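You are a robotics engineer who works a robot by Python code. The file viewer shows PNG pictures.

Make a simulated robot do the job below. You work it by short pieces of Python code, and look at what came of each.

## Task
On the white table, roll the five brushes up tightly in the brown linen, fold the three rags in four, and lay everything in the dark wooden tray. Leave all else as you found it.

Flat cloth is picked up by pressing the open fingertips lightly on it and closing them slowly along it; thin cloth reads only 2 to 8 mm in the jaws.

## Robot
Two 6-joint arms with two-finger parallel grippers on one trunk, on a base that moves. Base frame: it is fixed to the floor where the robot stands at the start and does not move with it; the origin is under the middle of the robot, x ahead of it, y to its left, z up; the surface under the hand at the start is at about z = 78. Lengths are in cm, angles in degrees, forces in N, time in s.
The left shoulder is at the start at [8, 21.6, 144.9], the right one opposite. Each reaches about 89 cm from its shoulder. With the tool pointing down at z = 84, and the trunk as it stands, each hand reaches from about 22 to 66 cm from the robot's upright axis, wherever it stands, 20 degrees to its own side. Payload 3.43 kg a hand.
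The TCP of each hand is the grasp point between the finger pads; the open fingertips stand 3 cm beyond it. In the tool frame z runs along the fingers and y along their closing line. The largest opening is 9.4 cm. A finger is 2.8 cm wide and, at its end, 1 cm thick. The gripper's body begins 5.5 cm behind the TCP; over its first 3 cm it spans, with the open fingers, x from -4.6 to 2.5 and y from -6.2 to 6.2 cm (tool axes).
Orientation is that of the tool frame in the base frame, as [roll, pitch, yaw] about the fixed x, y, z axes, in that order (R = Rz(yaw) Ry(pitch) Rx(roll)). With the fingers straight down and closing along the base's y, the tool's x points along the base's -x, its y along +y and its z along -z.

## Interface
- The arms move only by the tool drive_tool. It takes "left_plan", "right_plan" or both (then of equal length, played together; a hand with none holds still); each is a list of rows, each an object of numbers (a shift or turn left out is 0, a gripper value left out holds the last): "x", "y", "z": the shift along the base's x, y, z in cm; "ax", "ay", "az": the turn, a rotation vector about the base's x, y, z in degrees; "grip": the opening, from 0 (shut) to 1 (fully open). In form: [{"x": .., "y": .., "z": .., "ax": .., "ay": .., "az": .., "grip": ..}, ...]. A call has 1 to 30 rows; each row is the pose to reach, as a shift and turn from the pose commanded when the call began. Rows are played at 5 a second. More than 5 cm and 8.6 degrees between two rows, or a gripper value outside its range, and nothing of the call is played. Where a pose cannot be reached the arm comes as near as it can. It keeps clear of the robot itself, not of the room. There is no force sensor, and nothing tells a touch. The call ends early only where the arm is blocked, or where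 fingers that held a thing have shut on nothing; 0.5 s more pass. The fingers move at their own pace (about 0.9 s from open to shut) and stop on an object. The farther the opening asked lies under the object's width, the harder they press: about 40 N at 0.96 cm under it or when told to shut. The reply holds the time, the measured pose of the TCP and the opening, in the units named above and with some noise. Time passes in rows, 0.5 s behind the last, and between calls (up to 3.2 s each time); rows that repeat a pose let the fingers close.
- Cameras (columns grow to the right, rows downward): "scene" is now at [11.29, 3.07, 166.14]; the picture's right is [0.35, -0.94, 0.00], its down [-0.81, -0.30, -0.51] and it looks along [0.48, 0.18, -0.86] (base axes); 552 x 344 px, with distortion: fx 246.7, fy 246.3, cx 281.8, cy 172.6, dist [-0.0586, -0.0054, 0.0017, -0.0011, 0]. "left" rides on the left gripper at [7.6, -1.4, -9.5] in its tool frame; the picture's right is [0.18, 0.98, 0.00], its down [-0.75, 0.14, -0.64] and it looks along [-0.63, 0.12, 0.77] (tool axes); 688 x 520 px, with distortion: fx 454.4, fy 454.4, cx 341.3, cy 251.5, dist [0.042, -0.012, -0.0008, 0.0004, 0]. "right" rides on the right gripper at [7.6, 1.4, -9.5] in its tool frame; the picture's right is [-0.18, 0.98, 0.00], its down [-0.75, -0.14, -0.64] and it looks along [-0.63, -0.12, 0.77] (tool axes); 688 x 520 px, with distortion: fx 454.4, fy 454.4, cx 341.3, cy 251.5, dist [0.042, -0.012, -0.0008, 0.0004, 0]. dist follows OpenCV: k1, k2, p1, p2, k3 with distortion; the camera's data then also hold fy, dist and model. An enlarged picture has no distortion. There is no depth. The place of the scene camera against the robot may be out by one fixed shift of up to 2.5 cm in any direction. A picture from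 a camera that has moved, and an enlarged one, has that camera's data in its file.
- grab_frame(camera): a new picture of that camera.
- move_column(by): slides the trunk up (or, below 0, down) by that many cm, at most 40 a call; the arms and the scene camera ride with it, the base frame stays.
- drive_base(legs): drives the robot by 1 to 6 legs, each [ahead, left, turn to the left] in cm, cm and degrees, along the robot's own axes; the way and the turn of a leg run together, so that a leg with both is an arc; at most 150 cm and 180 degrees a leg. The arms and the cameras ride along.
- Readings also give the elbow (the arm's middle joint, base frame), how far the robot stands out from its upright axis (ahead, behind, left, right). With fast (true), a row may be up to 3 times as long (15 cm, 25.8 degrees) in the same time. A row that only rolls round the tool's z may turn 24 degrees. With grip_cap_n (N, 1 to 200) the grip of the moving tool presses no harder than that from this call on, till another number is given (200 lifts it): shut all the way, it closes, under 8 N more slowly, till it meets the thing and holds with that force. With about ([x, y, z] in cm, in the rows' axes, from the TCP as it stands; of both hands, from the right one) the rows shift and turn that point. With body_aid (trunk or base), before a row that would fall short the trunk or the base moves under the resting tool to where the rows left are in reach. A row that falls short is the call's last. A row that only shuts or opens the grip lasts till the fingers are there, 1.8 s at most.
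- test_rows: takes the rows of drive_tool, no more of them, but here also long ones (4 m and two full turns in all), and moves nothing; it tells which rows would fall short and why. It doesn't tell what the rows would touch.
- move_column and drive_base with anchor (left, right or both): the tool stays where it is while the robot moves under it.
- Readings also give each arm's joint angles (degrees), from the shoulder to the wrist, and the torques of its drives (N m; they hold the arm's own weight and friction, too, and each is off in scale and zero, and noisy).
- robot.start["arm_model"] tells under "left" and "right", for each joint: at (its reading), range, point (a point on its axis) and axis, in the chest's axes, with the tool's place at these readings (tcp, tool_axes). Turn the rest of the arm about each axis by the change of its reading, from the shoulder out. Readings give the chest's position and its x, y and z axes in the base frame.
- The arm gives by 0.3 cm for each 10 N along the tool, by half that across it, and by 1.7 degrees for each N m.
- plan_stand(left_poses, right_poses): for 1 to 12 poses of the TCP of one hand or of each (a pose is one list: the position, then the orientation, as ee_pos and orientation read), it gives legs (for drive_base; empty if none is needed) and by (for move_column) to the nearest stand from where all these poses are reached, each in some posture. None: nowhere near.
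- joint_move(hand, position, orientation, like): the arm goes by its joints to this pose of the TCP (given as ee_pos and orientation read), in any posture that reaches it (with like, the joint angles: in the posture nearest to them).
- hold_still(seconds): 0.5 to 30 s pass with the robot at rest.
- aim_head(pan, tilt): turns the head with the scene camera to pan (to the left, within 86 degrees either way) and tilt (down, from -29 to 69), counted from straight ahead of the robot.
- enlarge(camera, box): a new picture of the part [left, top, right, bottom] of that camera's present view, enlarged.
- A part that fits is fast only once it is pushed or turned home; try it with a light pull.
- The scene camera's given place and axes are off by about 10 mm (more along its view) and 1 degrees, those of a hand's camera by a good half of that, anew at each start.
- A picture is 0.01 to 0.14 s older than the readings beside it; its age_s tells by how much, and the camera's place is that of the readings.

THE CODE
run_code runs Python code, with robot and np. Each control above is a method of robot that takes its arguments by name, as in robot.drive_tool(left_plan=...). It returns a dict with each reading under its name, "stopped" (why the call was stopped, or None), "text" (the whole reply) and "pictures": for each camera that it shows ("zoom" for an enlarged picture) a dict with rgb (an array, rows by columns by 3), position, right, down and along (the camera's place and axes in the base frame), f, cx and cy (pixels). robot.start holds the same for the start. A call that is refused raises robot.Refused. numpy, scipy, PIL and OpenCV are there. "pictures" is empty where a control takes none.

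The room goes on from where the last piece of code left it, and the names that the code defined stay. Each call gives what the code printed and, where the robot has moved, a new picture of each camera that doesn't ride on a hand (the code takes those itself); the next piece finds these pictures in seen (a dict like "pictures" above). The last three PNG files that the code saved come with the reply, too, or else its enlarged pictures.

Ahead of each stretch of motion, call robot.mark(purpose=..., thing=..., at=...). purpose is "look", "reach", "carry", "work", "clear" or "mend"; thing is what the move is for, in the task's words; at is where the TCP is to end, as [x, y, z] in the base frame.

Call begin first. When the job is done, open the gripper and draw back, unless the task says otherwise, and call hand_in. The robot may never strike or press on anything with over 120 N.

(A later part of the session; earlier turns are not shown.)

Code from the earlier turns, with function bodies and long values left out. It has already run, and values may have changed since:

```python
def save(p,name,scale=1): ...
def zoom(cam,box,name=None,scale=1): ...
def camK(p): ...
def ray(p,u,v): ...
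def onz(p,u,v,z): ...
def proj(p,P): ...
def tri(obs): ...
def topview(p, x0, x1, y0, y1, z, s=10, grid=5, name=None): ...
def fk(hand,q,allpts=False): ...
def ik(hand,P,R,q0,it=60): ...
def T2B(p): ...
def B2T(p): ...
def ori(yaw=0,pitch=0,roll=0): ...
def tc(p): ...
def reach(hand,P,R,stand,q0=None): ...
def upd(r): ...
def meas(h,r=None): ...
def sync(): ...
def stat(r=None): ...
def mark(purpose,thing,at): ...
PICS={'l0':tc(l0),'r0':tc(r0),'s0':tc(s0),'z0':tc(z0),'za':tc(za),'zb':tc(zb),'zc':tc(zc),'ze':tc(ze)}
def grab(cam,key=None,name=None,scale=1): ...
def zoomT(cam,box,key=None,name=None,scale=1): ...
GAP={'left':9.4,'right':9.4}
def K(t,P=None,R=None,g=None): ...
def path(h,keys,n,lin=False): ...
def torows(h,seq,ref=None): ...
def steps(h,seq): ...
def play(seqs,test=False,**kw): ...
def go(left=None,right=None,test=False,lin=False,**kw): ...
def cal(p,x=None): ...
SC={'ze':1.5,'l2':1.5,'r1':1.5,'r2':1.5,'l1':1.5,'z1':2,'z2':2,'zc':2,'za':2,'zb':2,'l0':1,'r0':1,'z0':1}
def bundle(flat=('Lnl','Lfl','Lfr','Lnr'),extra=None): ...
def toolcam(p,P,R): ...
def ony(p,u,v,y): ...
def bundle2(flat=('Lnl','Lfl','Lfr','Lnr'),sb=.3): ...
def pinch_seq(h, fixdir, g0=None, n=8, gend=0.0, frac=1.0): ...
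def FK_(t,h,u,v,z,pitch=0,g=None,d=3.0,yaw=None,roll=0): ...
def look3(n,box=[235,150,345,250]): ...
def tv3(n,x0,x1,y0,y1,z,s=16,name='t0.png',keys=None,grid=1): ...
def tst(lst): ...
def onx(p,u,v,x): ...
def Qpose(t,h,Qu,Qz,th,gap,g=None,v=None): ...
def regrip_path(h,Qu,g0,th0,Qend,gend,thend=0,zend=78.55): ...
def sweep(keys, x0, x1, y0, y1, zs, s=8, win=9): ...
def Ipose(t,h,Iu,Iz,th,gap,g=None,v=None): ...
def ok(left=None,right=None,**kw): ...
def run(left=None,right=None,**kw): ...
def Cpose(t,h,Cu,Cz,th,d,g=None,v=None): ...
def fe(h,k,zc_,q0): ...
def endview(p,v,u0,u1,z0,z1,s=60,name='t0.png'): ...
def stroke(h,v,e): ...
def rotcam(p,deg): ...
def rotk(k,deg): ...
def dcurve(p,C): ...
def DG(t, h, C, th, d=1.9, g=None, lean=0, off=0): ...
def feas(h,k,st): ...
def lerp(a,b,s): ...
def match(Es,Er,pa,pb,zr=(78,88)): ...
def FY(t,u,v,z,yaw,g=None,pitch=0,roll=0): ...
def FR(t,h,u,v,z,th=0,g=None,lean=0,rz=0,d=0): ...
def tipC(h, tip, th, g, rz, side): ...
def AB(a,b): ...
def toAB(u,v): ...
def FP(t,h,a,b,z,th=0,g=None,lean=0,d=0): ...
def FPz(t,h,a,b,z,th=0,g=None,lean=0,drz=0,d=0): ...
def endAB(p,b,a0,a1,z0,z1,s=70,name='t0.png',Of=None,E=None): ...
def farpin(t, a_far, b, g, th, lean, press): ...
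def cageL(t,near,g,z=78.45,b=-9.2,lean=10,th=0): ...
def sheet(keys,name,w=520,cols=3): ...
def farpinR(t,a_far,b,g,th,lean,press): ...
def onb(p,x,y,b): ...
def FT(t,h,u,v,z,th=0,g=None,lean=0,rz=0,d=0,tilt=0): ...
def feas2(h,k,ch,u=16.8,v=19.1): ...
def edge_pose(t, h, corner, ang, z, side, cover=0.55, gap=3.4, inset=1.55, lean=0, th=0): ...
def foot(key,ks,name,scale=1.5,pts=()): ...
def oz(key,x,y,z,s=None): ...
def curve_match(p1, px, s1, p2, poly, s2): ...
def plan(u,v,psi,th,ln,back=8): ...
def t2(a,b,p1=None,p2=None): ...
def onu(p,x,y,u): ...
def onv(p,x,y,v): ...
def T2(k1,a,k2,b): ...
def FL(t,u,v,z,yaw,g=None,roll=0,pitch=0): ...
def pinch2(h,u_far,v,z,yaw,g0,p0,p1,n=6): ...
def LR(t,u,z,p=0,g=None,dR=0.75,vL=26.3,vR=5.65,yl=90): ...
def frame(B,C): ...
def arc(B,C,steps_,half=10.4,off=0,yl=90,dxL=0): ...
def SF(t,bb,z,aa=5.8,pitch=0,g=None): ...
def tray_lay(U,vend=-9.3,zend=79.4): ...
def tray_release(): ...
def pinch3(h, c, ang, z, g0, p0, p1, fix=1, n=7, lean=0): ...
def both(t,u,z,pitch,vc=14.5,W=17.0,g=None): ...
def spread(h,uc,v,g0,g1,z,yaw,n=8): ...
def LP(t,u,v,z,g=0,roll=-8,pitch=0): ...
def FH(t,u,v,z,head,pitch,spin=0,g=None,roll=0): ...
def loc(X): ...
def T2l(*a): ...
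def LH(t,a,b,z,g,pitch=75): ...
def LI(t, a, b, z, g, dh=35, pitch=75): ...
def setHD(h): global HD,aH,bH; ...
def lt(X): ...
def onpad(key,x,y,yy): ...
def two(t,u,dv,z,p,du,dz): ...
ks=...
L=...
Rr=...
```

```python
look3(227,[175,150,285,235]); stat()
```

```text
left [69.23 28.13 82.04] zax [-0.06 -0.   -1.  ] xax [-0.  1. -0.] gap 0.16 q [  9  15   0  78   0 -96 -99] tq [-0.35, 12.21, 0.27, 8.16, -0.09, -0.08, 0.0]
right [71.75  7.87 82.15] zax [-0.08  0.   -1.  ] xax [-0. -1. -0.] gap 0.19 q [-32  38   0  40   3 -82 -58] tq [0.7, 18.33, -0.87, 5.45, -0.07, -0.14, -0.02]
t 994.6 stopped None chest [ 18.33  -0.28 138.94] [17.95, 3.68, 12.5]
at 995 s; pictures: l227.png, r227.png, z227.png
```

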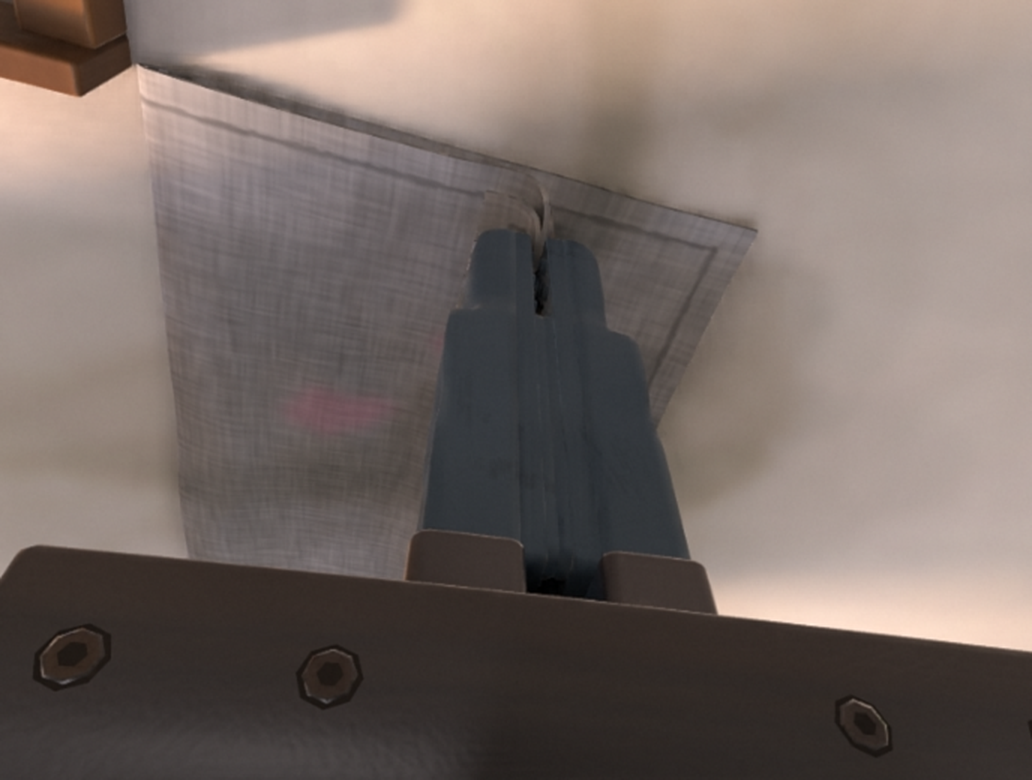

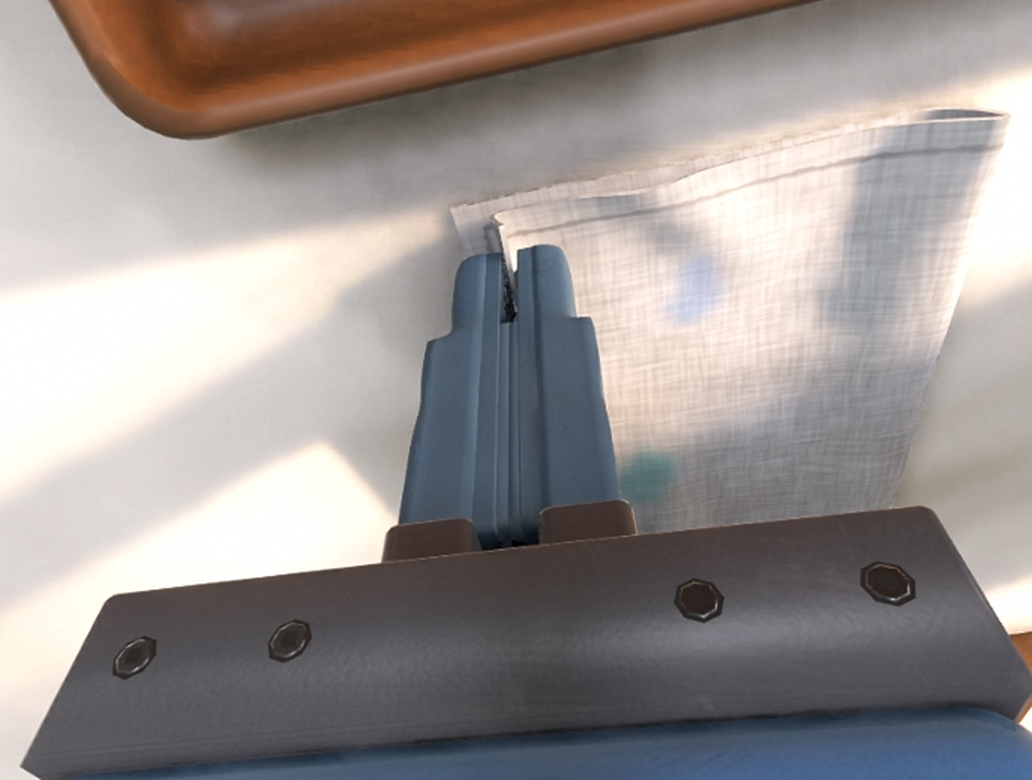

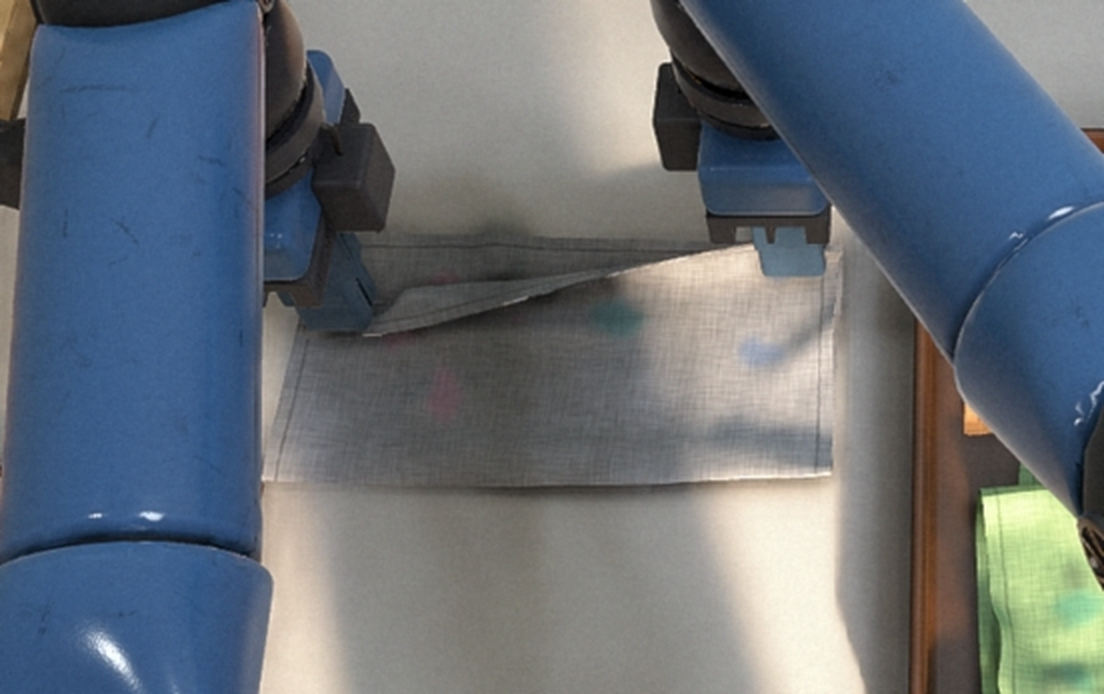

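```python
GAP['left']=0.16
k=FY(6,68.8,28.1,79.0,-90,g=4.8,pitch=-2)
mark('work','grey rag',k['P'])
run([k],None)
look3(228,[175,150,285,235]); stat()
```

```text
left [68.85 28.18 82.1 ] zax [-0.03 -0.   -1.  ] xax [-0.  1. -0.] gap 4.78 q [  9  13   0  80   0 -95 -99] tq [-0.4, 12.21, 0.22, 8.69, 0.1, 0.05, 0.0]
right [71.76  7.89 82.18] zax [-0.08  0.   -1.  ] xax [-0. -1. -0.] gap 0.19 q [-32  38   0  40   3 -82 -58] tq [0.42, 18.21, -0.91, 5.61, 0.07, -0.2, 0.03]
t 996.2 stopped None chest [ 18.33  -0.27 138.94] [17.95, 3.68, 12.5]
at 996 s; pictures: scene, l228.png, r228.png, z228.png
```

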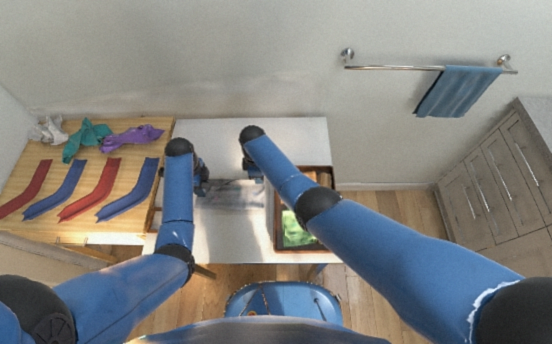

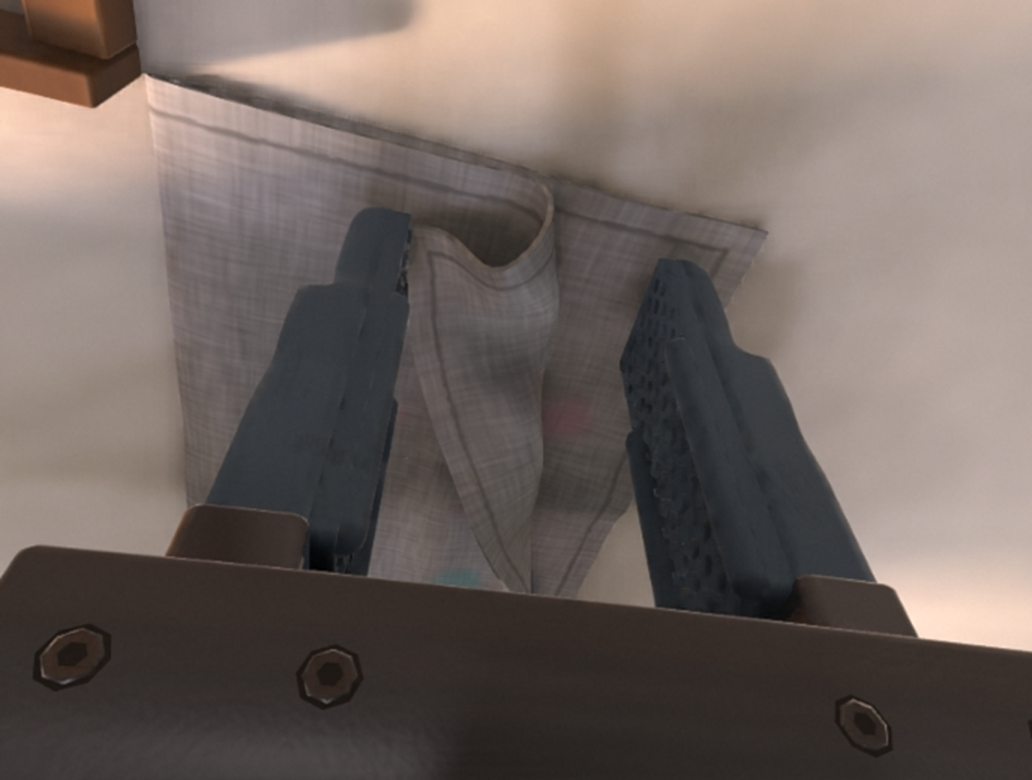

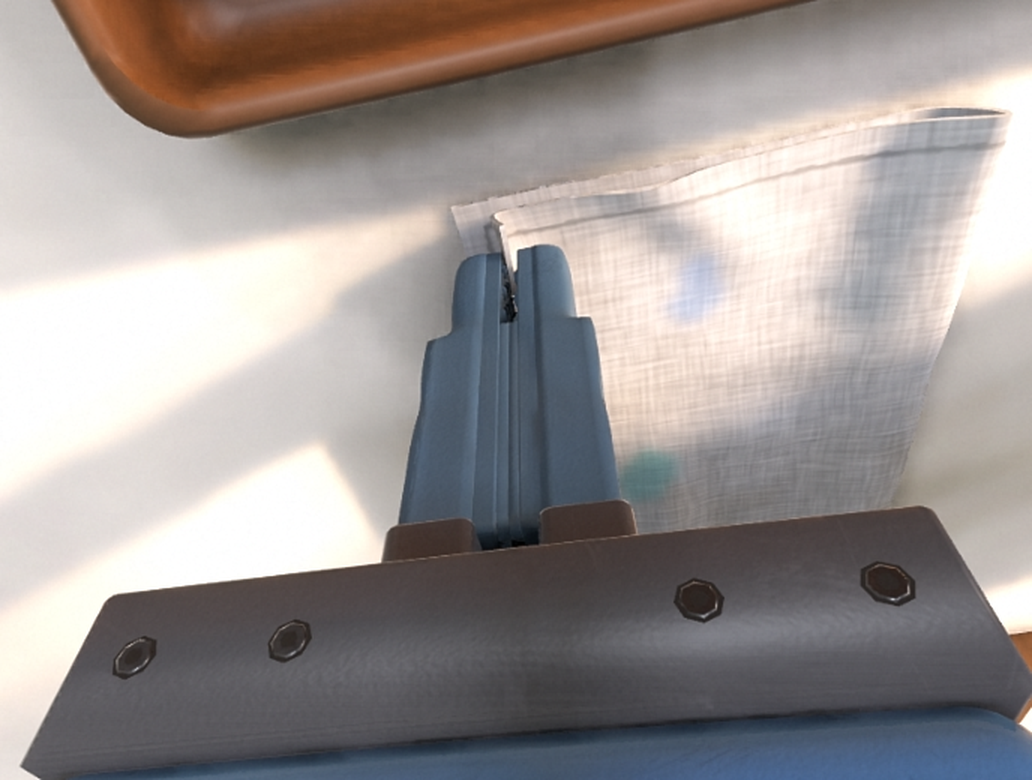

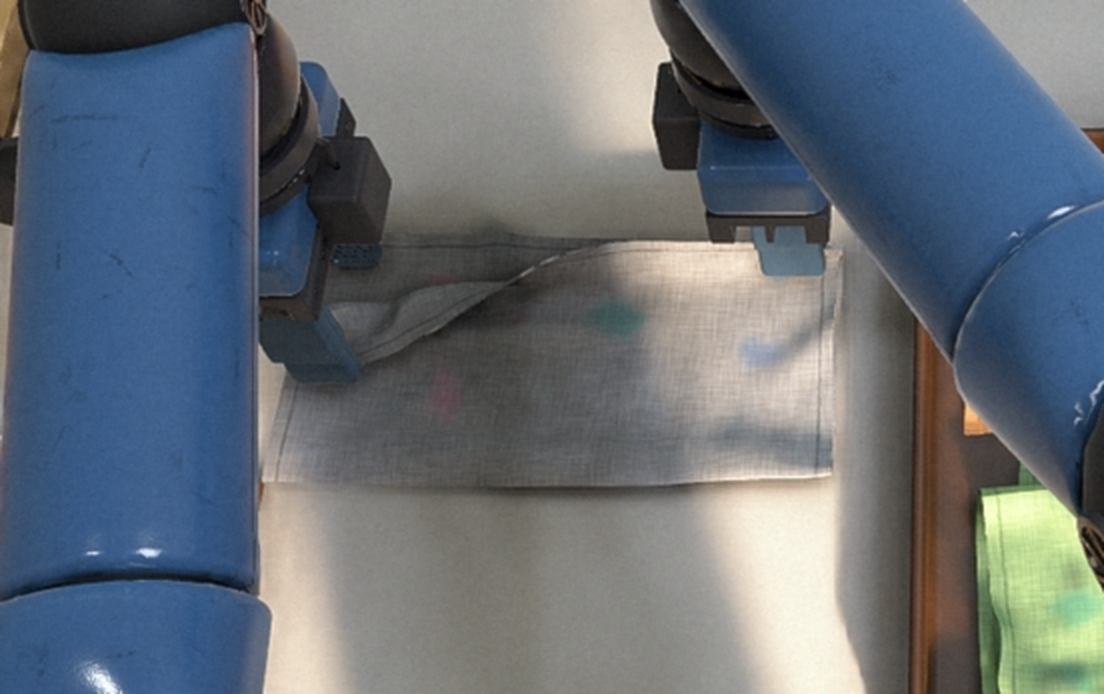

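```python
ks=[FY(2,69.0,28.1,78.6,-90,g=4.8,pitch=-2),FY(7,72.5,28.1,78.62,-90,g=4.8,pitch=-1),FY(12,75.8,28.1,78.5,-90,g=4.8,pitch=0)]
mark('work','grey rag',ks[-1]['P'])
run(ks,None)
look3(229,[175,150,285,235]); stat()
```

```text
left [75.8  28.17 81.66] zax [-0.   -0.01 -1.  ] xax [-0.    1.   -0.01] gap 4.78 q [  8  25   0  62   0 -87 -98] tq [-0.35, 14.48, 0.19, 8.1, 0.01, 0.03, 0.02]
right [71.76  7.89 82.18] zax [-0.08  0.   -1.  ] xax [-0. -1. -0.] gap 0.19 q [-32  38   0  40   3 -82 -58] tq [0.51, 18.14, -0.89, 5.61, 0.06, -0.15, 0.03]
t 998.9 stopped None chest [ 18.32  -0.27 138.94] [17.95, 3.68, 12.5]
at 999 s; pictures: scene, l229.png, r229.png, z229.png
```

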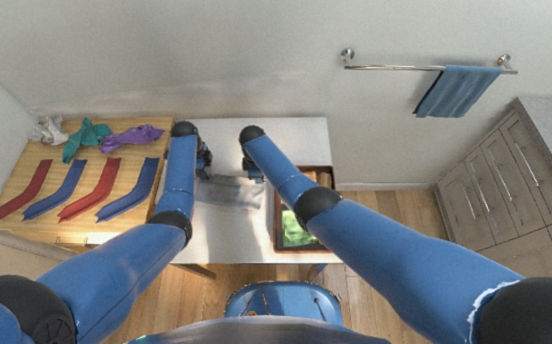

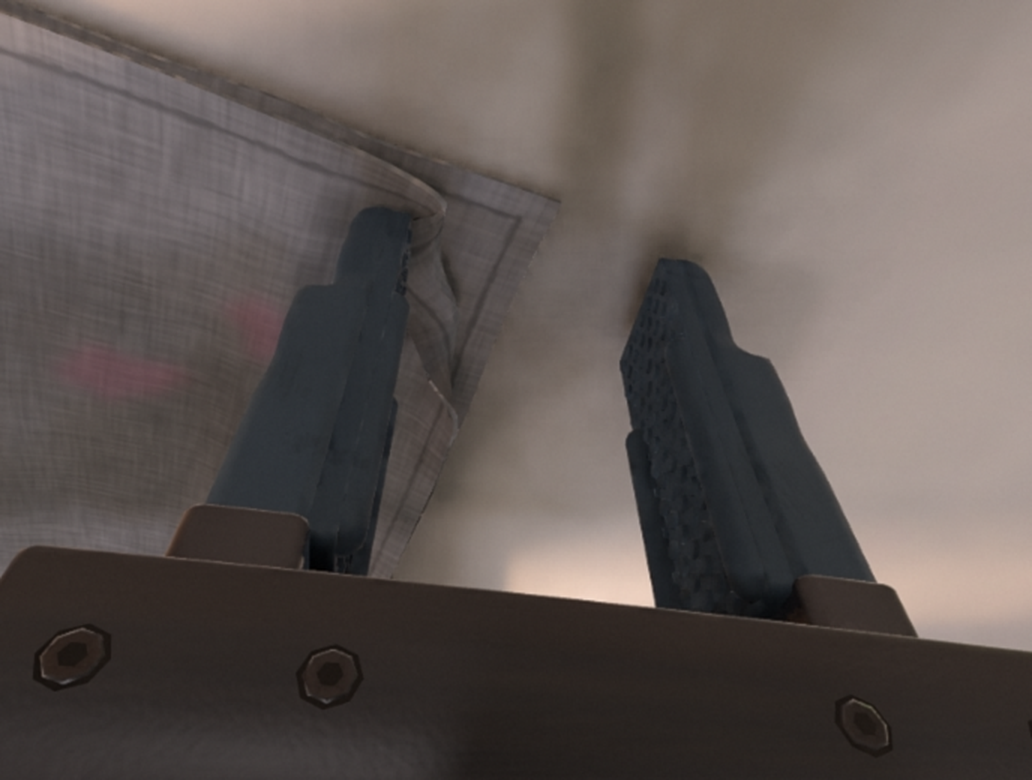

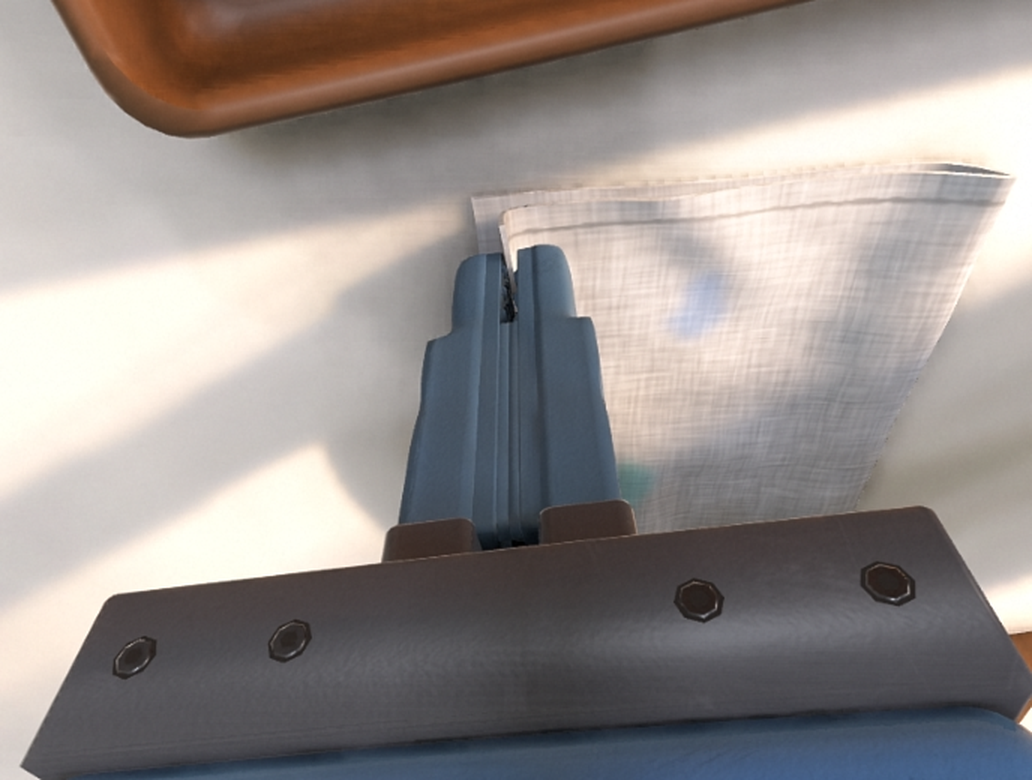

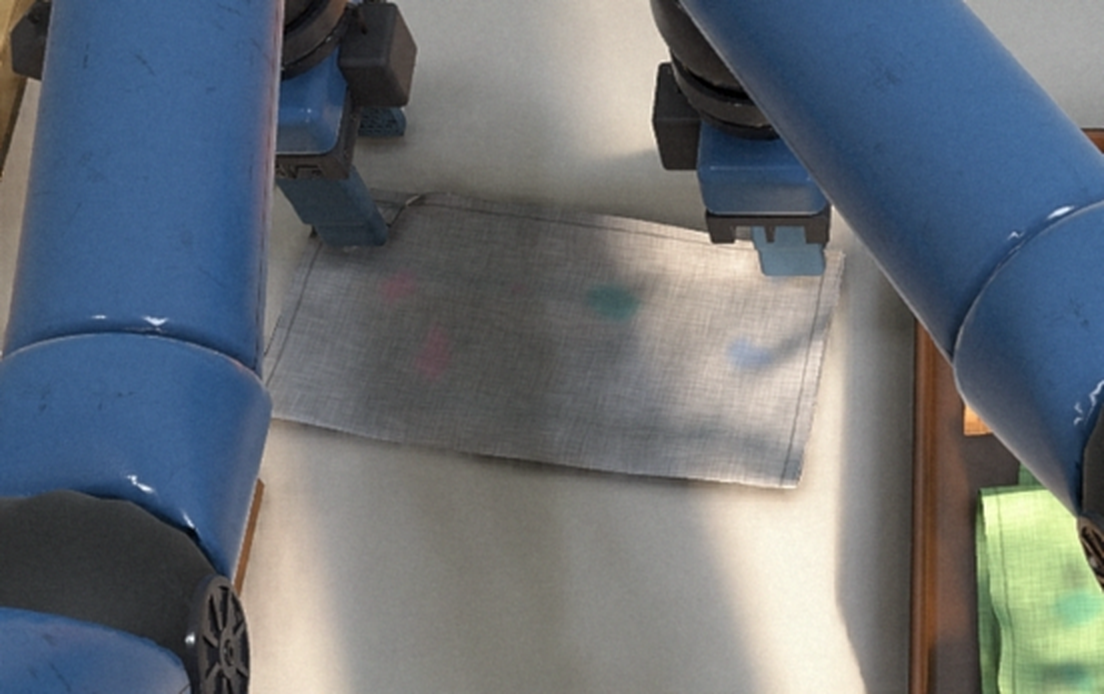

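```python
zoomT('left',[200,70,400,330],'e229','e229.png',1); SC['e229']=1
zoomT('scene',[198,160,228,183],'f229','f229.png',1); SC['f229']=1
print(PICS['e229']['rgb'].shape)
for nm,xy in [('D',(560,202))]: print(nm,oz('l229',*xy,78.2))
for nm,xy in [('C',(471,197)),('foldR',(1015,177))]: print(nm,oz('r229',*xy,78.2))
```

```text
(516, 688, 3)
D [76.01 30.04 78.2 ]
C [72.1  5.6 78.2]
foldR [59.91  7.91 78.2 ]
at 999 s; pictures: e229.png, f229.png
```

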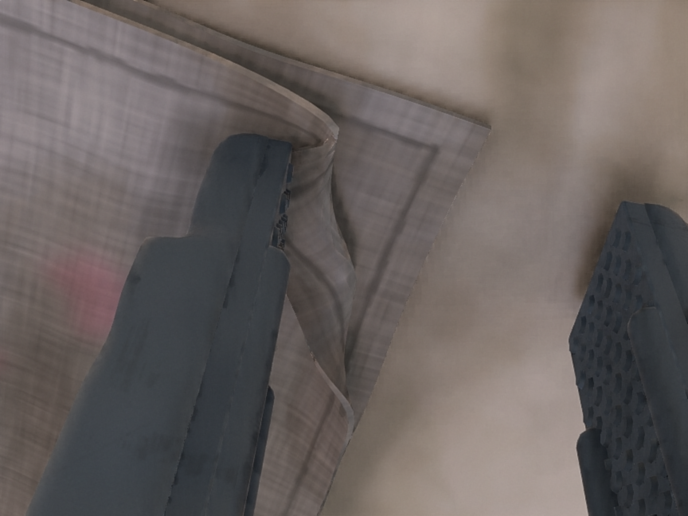

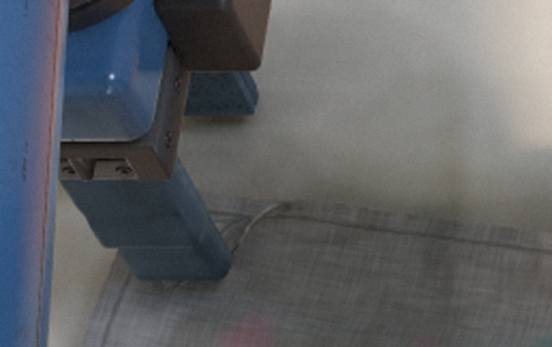

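```python
ks=[FY(3,75.6,28.0,80.2,-90,g=4.8,pitch=0),FY(7,75.0,25.0,81.0,-90,g=4.8,pitch=0)]
mark('mend','grey rag',ks[-1]['P'])
run(ks,None)
look3(230,[175,150,285,235]); stat()
```

```text
left [74.99 25.01 84.1 ] zax [-0. -0. -1.] xax [-0.  1. -0.] gap 4.78 q [  4  22   0  71   0 -93 -94] tq [-0.78, 14.4, 0.44, 8.07, 0.09, 0.12, 0.09]
right [71.76  7.89 82.19] zax [-0.08  0.   -1.  ] xax [-0. -1. -0.] gap 0.19 q [-32  38   0  40   3 -82 -58] tq [0.4, 17.75, -0.8, 5.78, 0.06, -0.18, 0.03]
t 1000.8 stopped None chest [ 18.33  -0.27 138.94] [17.95, 3.68, 12.5]
at 1001 s; pictures: scene, l230.png, r230.png, z230.png
```

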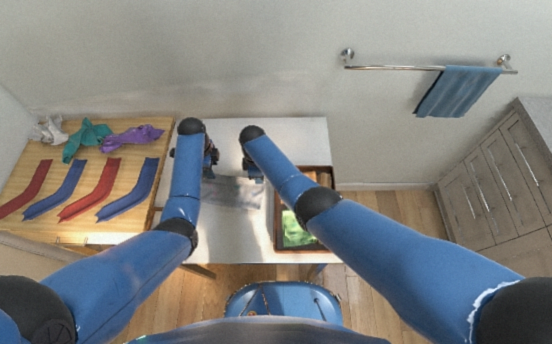

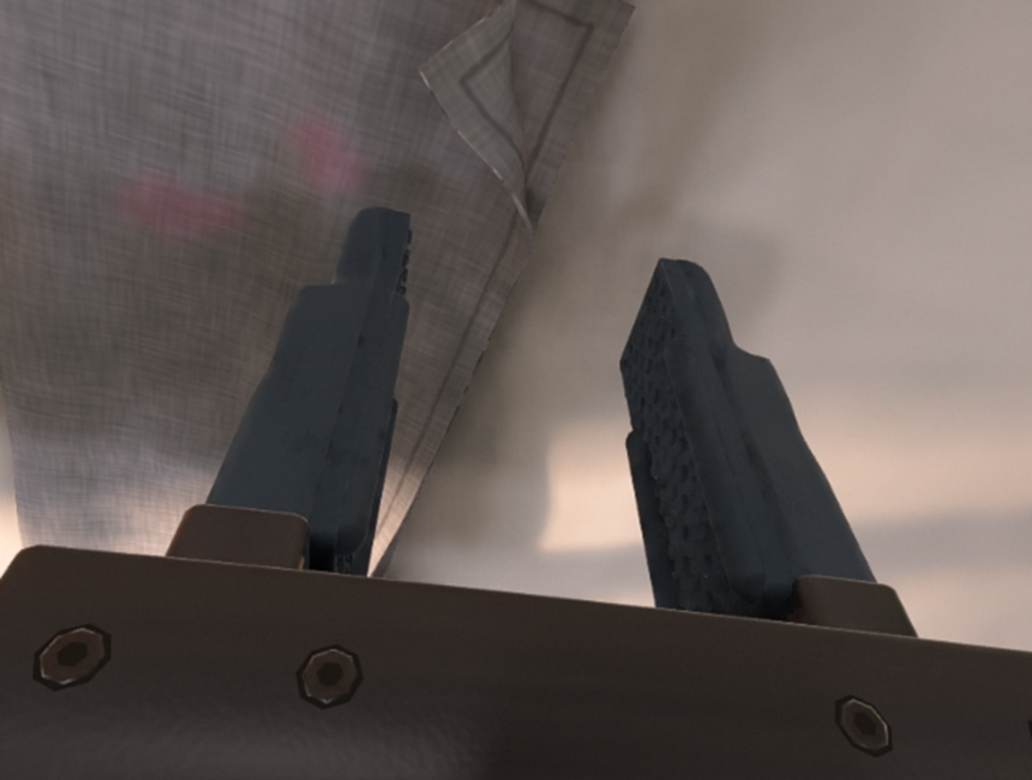

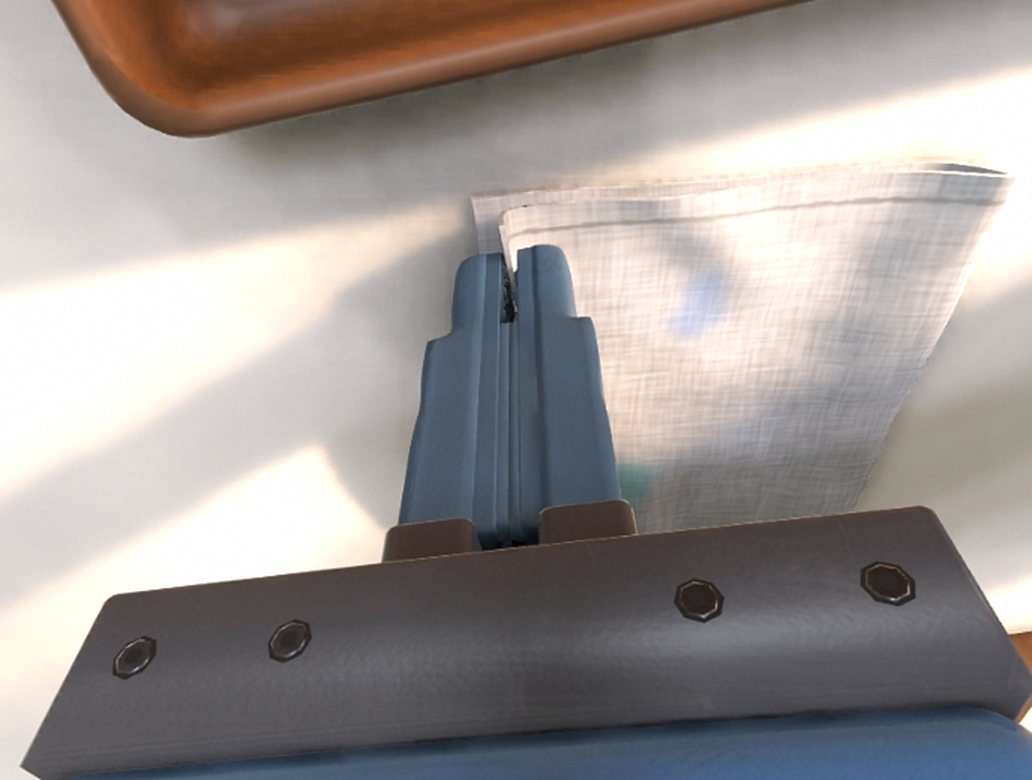

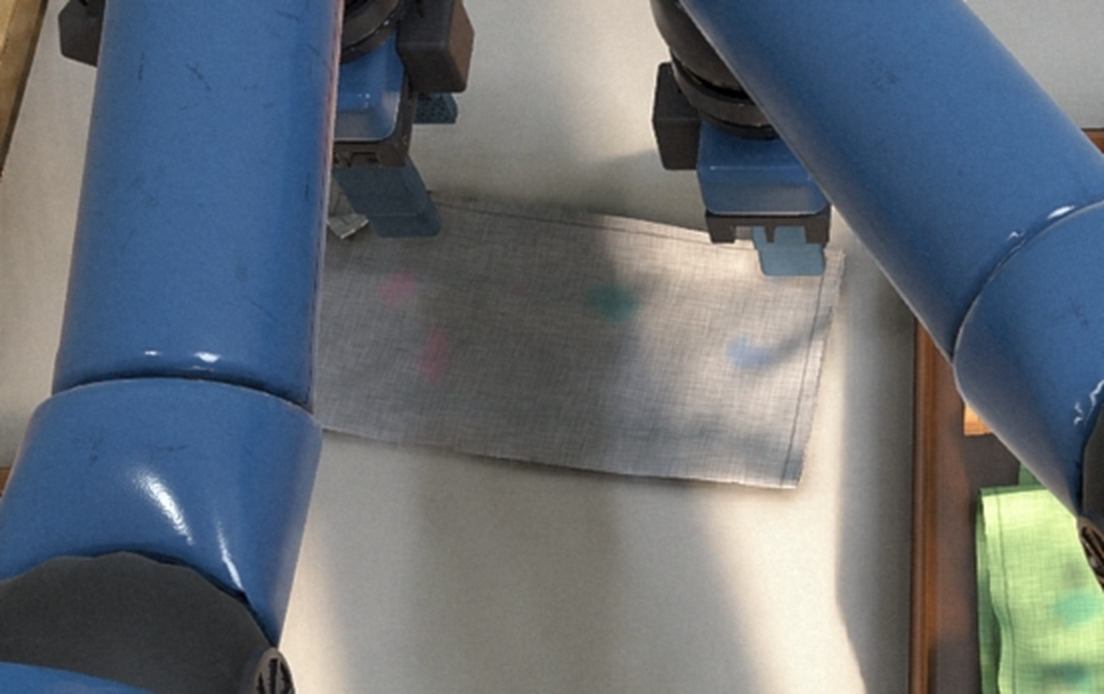

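```python
zoomT('left',[240,0,460,190],'e230','e230.png',1); SC['e230']=1
zoomT('scene',[200,165,225,185],'f230','f230.png',2); SC['f230']=2
print('tip',T2('l230',(419,69),'z230',(341,238)))
for z in [78.3,78.8,79.3,79.8]: print(z,oz('l230',419,69,z),oz('z230',341,238,z))
for nm,xy in [('D',(662,8)),('hemflat',(533,240)),('hinge',(525,170)),('hinge2',(515,5))]: print(nm,oz('l230',*xy,78.3),oz('l230',*xy,78.9))
```

```text
tip (array([72.22, 28.43, 79.59]), [0.03, 0.03])
78.3 [72.15 28.   78.3 ] [72.86 28.92 78.3 ]
78.8 [72.18 28.16 78.8 ] [72.6  28.73 78.8 ]
79.3 [72.22 28.32 79.3 ] [72.34 28.55 79.3 ]
79.8 [72.25 28.47 79.8 ] [72.08 28.36 79.8 ]
D [76.56 29.96 78.3 ] [76.42 30.07 78.9 ]
hemflat [75.21 24.7  78.3 ] [75.12 25.02 78.9 ]
hinge [74.66 26.36 78.3 ] [74.6  26.62 78.9 ]
hinge2 [73.81 29.49 78.3 ] [73.79 29.62 78.9 ]
at 1001 s; pictures: e230.png, f230.png
```

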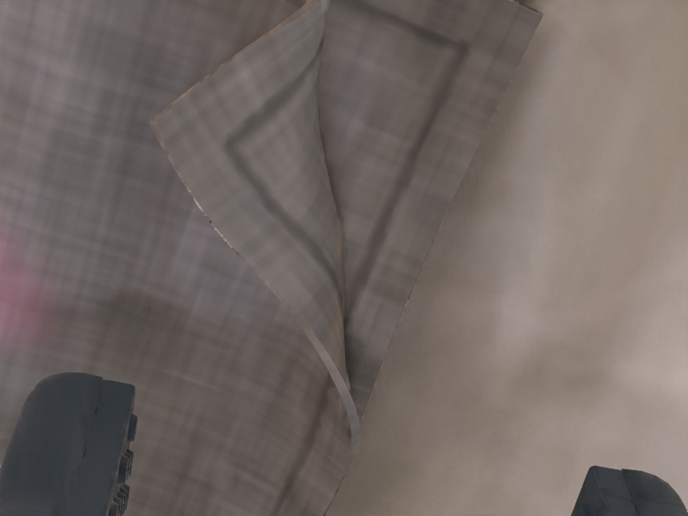

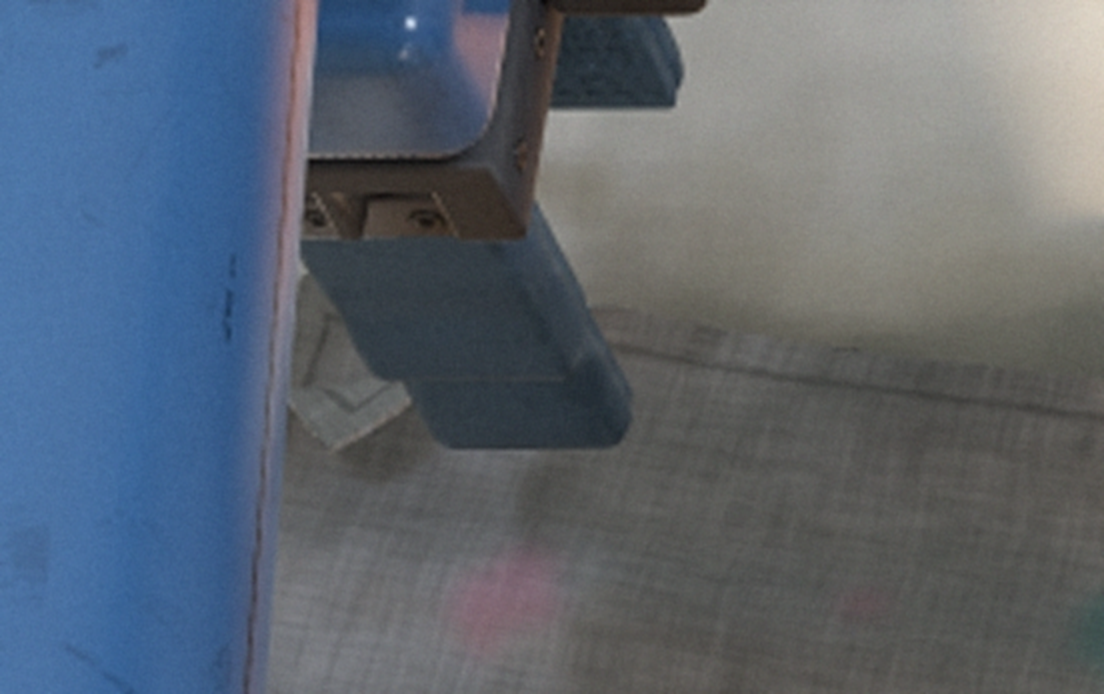

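```python
def NF(t,u,v,z,head,pitch,g=4.8):
    # (u,v): inner tip edge of the near finger; z: its lowest corner
    k=FH(t,0,0,0,head,pitch,spin=-90,g=g); R=k['R']; y=R[:,1]*np.sign(R[0,1])
    tip=np.array([u,v,z+max(0,y[2])*1.0])+y*g/2
    k['P']=tip-3*R[:,2]; return k
hd=12
ks=[NF(4,71.0,27.6,80.2,hd,12),NF(7,71.3,28.0,78.4,hd,16),NF(9,72.4,28.25,78.4,hd,16),NF(12,73.3,28.45,79.05,hd,16),NF(15,74.5,28.7,79.4,hd,14)]
print([k['P'] for k in ks], ks[-1]['R'])
mark('mend','grey rag',ks[-1]['P'])
run(ks,None)
look3(231,[175,150,285,235]); stat()
```

```text
[array([72.69, 27.96, 83.84]), array([72.75, 28.31, 82.22]), array([73.85, 28.56, 82.22]), array([74.75, 28.76, 82.87]), array([76.07, 29.03, 83.13])] [[-0.21  0.95  0.24]
 [ 0.98  0.2   0.05]
 [-0.    0.24 -0.97]]
left [76.05 29.07 83.2 ] zax [ 0.24  0.05 -0.97] xax [-0.21  0.98 -0.  ] gap 4.78 q [  8  16   0  77  -1 -79 -86] tq [-0.7, 13.19, 0.11, 8.36, -0.08, 0.47, 0.04]
right [71.76  7.89 82.19] zax [-0.08  0.   -1.  ] xax [-0. -1. -0.] gap 0.19 q [-32  38   0  40   3 -82 -58] tq [0.42, 18.11, -0.85, 5.69, 0.06, -0.19, 0.03]
t 1004.2 stopped None chest [ 18.32  -0.27 138.94] [17.95, 3.68, 12.5]
at 1004 s; pictures: scene, l231.png, r231.png, z231.png
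```

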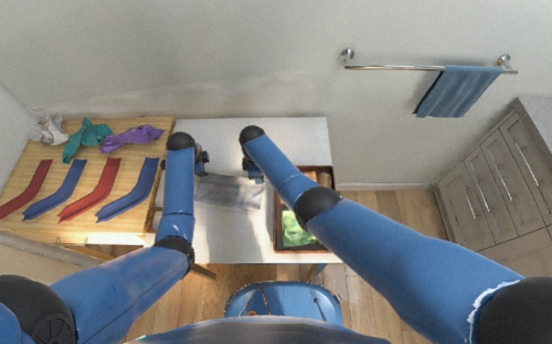

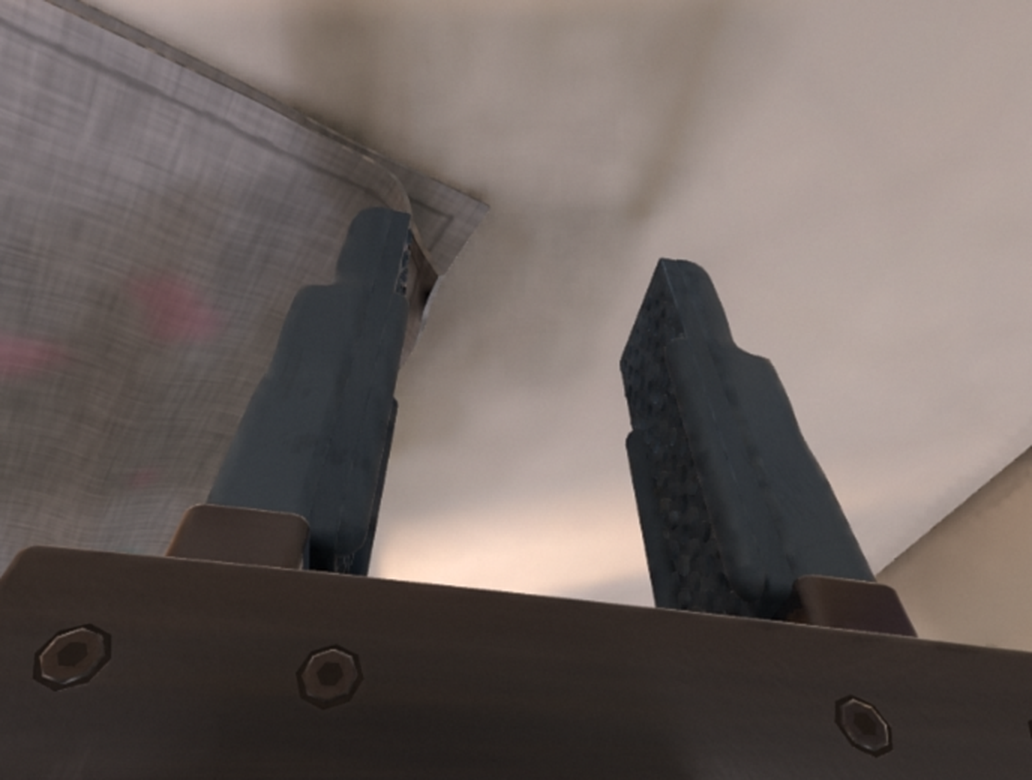

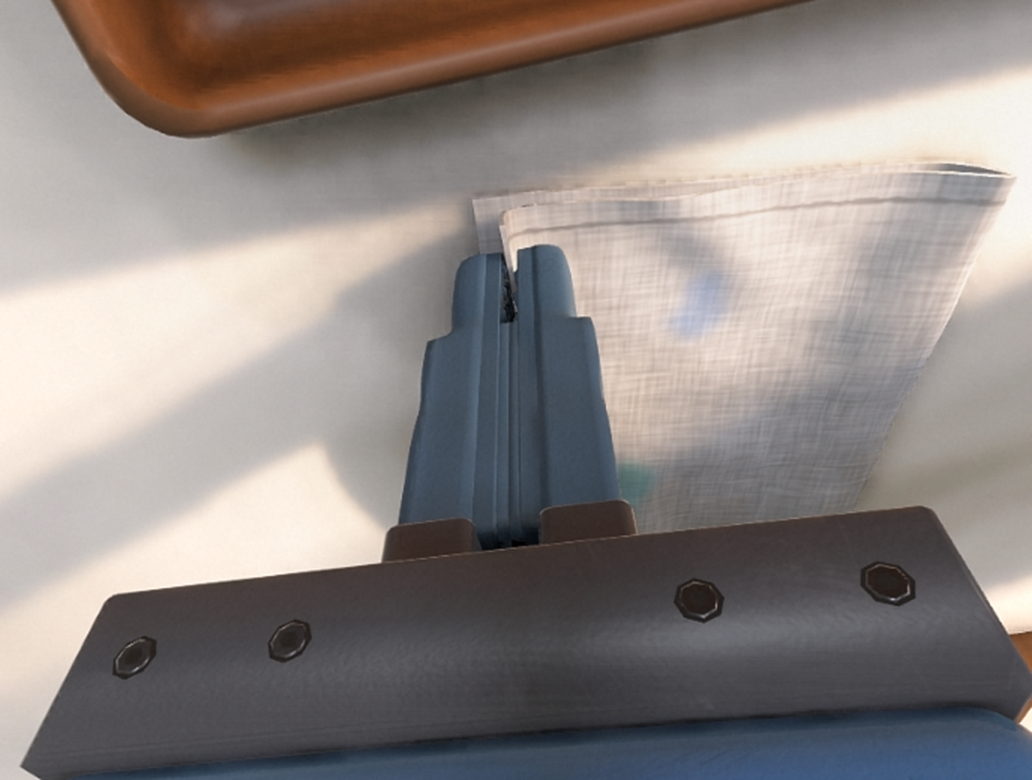

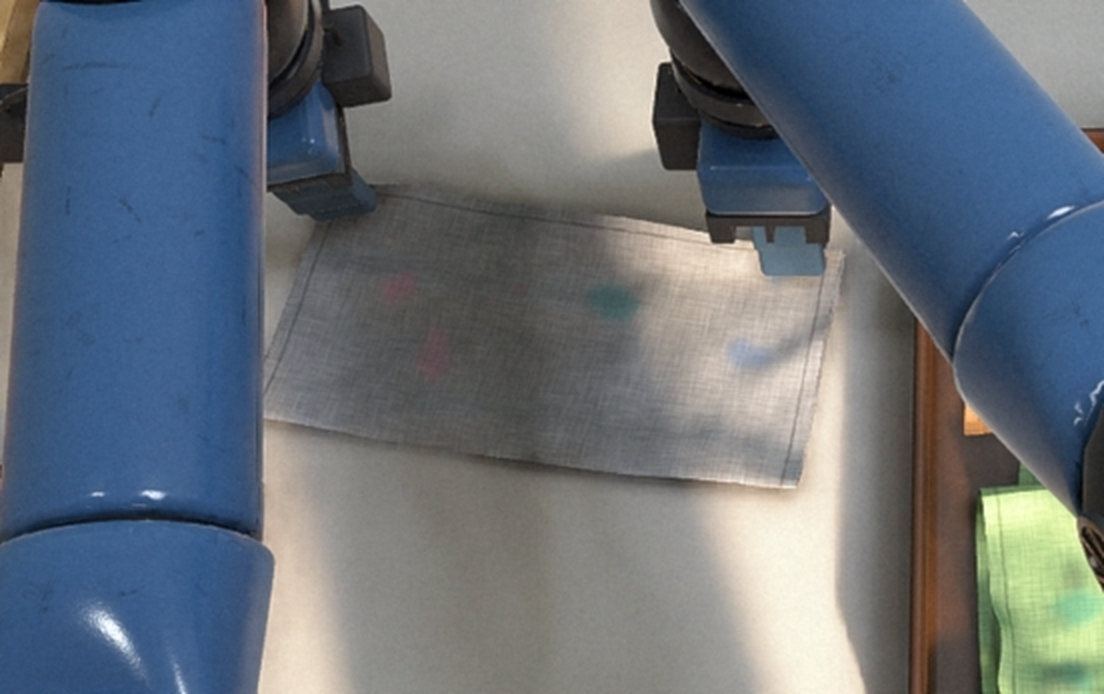

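```python
ks=[NF(3,75.5,28.9,79.15,hd,10),NF(6,76.3,29.1,78.55,hd,5),NF(9,77.0,29.2,78.3,hd,2)]
mark('mend','grey rag',ks[-1]['P'])
run(ks,None)
look3(232,[175,150,285,235]); stat()
```

```text
left [79.25 29.78 81.54] zax [ 0.04  0.   -1.  ] xax [-0.21  0.98 -0.  ] gap 4.78 q [  9  31   0  52   0 -80 -87] tq [-0.17, 15.82, 0.28, 8.44, 0.12, -0.08, -0.04]
right [71.78  7.88 82.17] zax [-0.08  0.   -1.  ] xax [-0. -1. -0.] gap 0.19 q [-32  38   0  40   3 -82 -58] tq [0.48, 18.28, -0.86, 5.45, 0.1, -0.17, 0.03]
t 1006.2 stopped None chest [ 18.36  -0.28 138.94] [17.95, 3.68, 12.5]
at 1006 s; pictures: scene, l232.png, r232.png, z232.png
```

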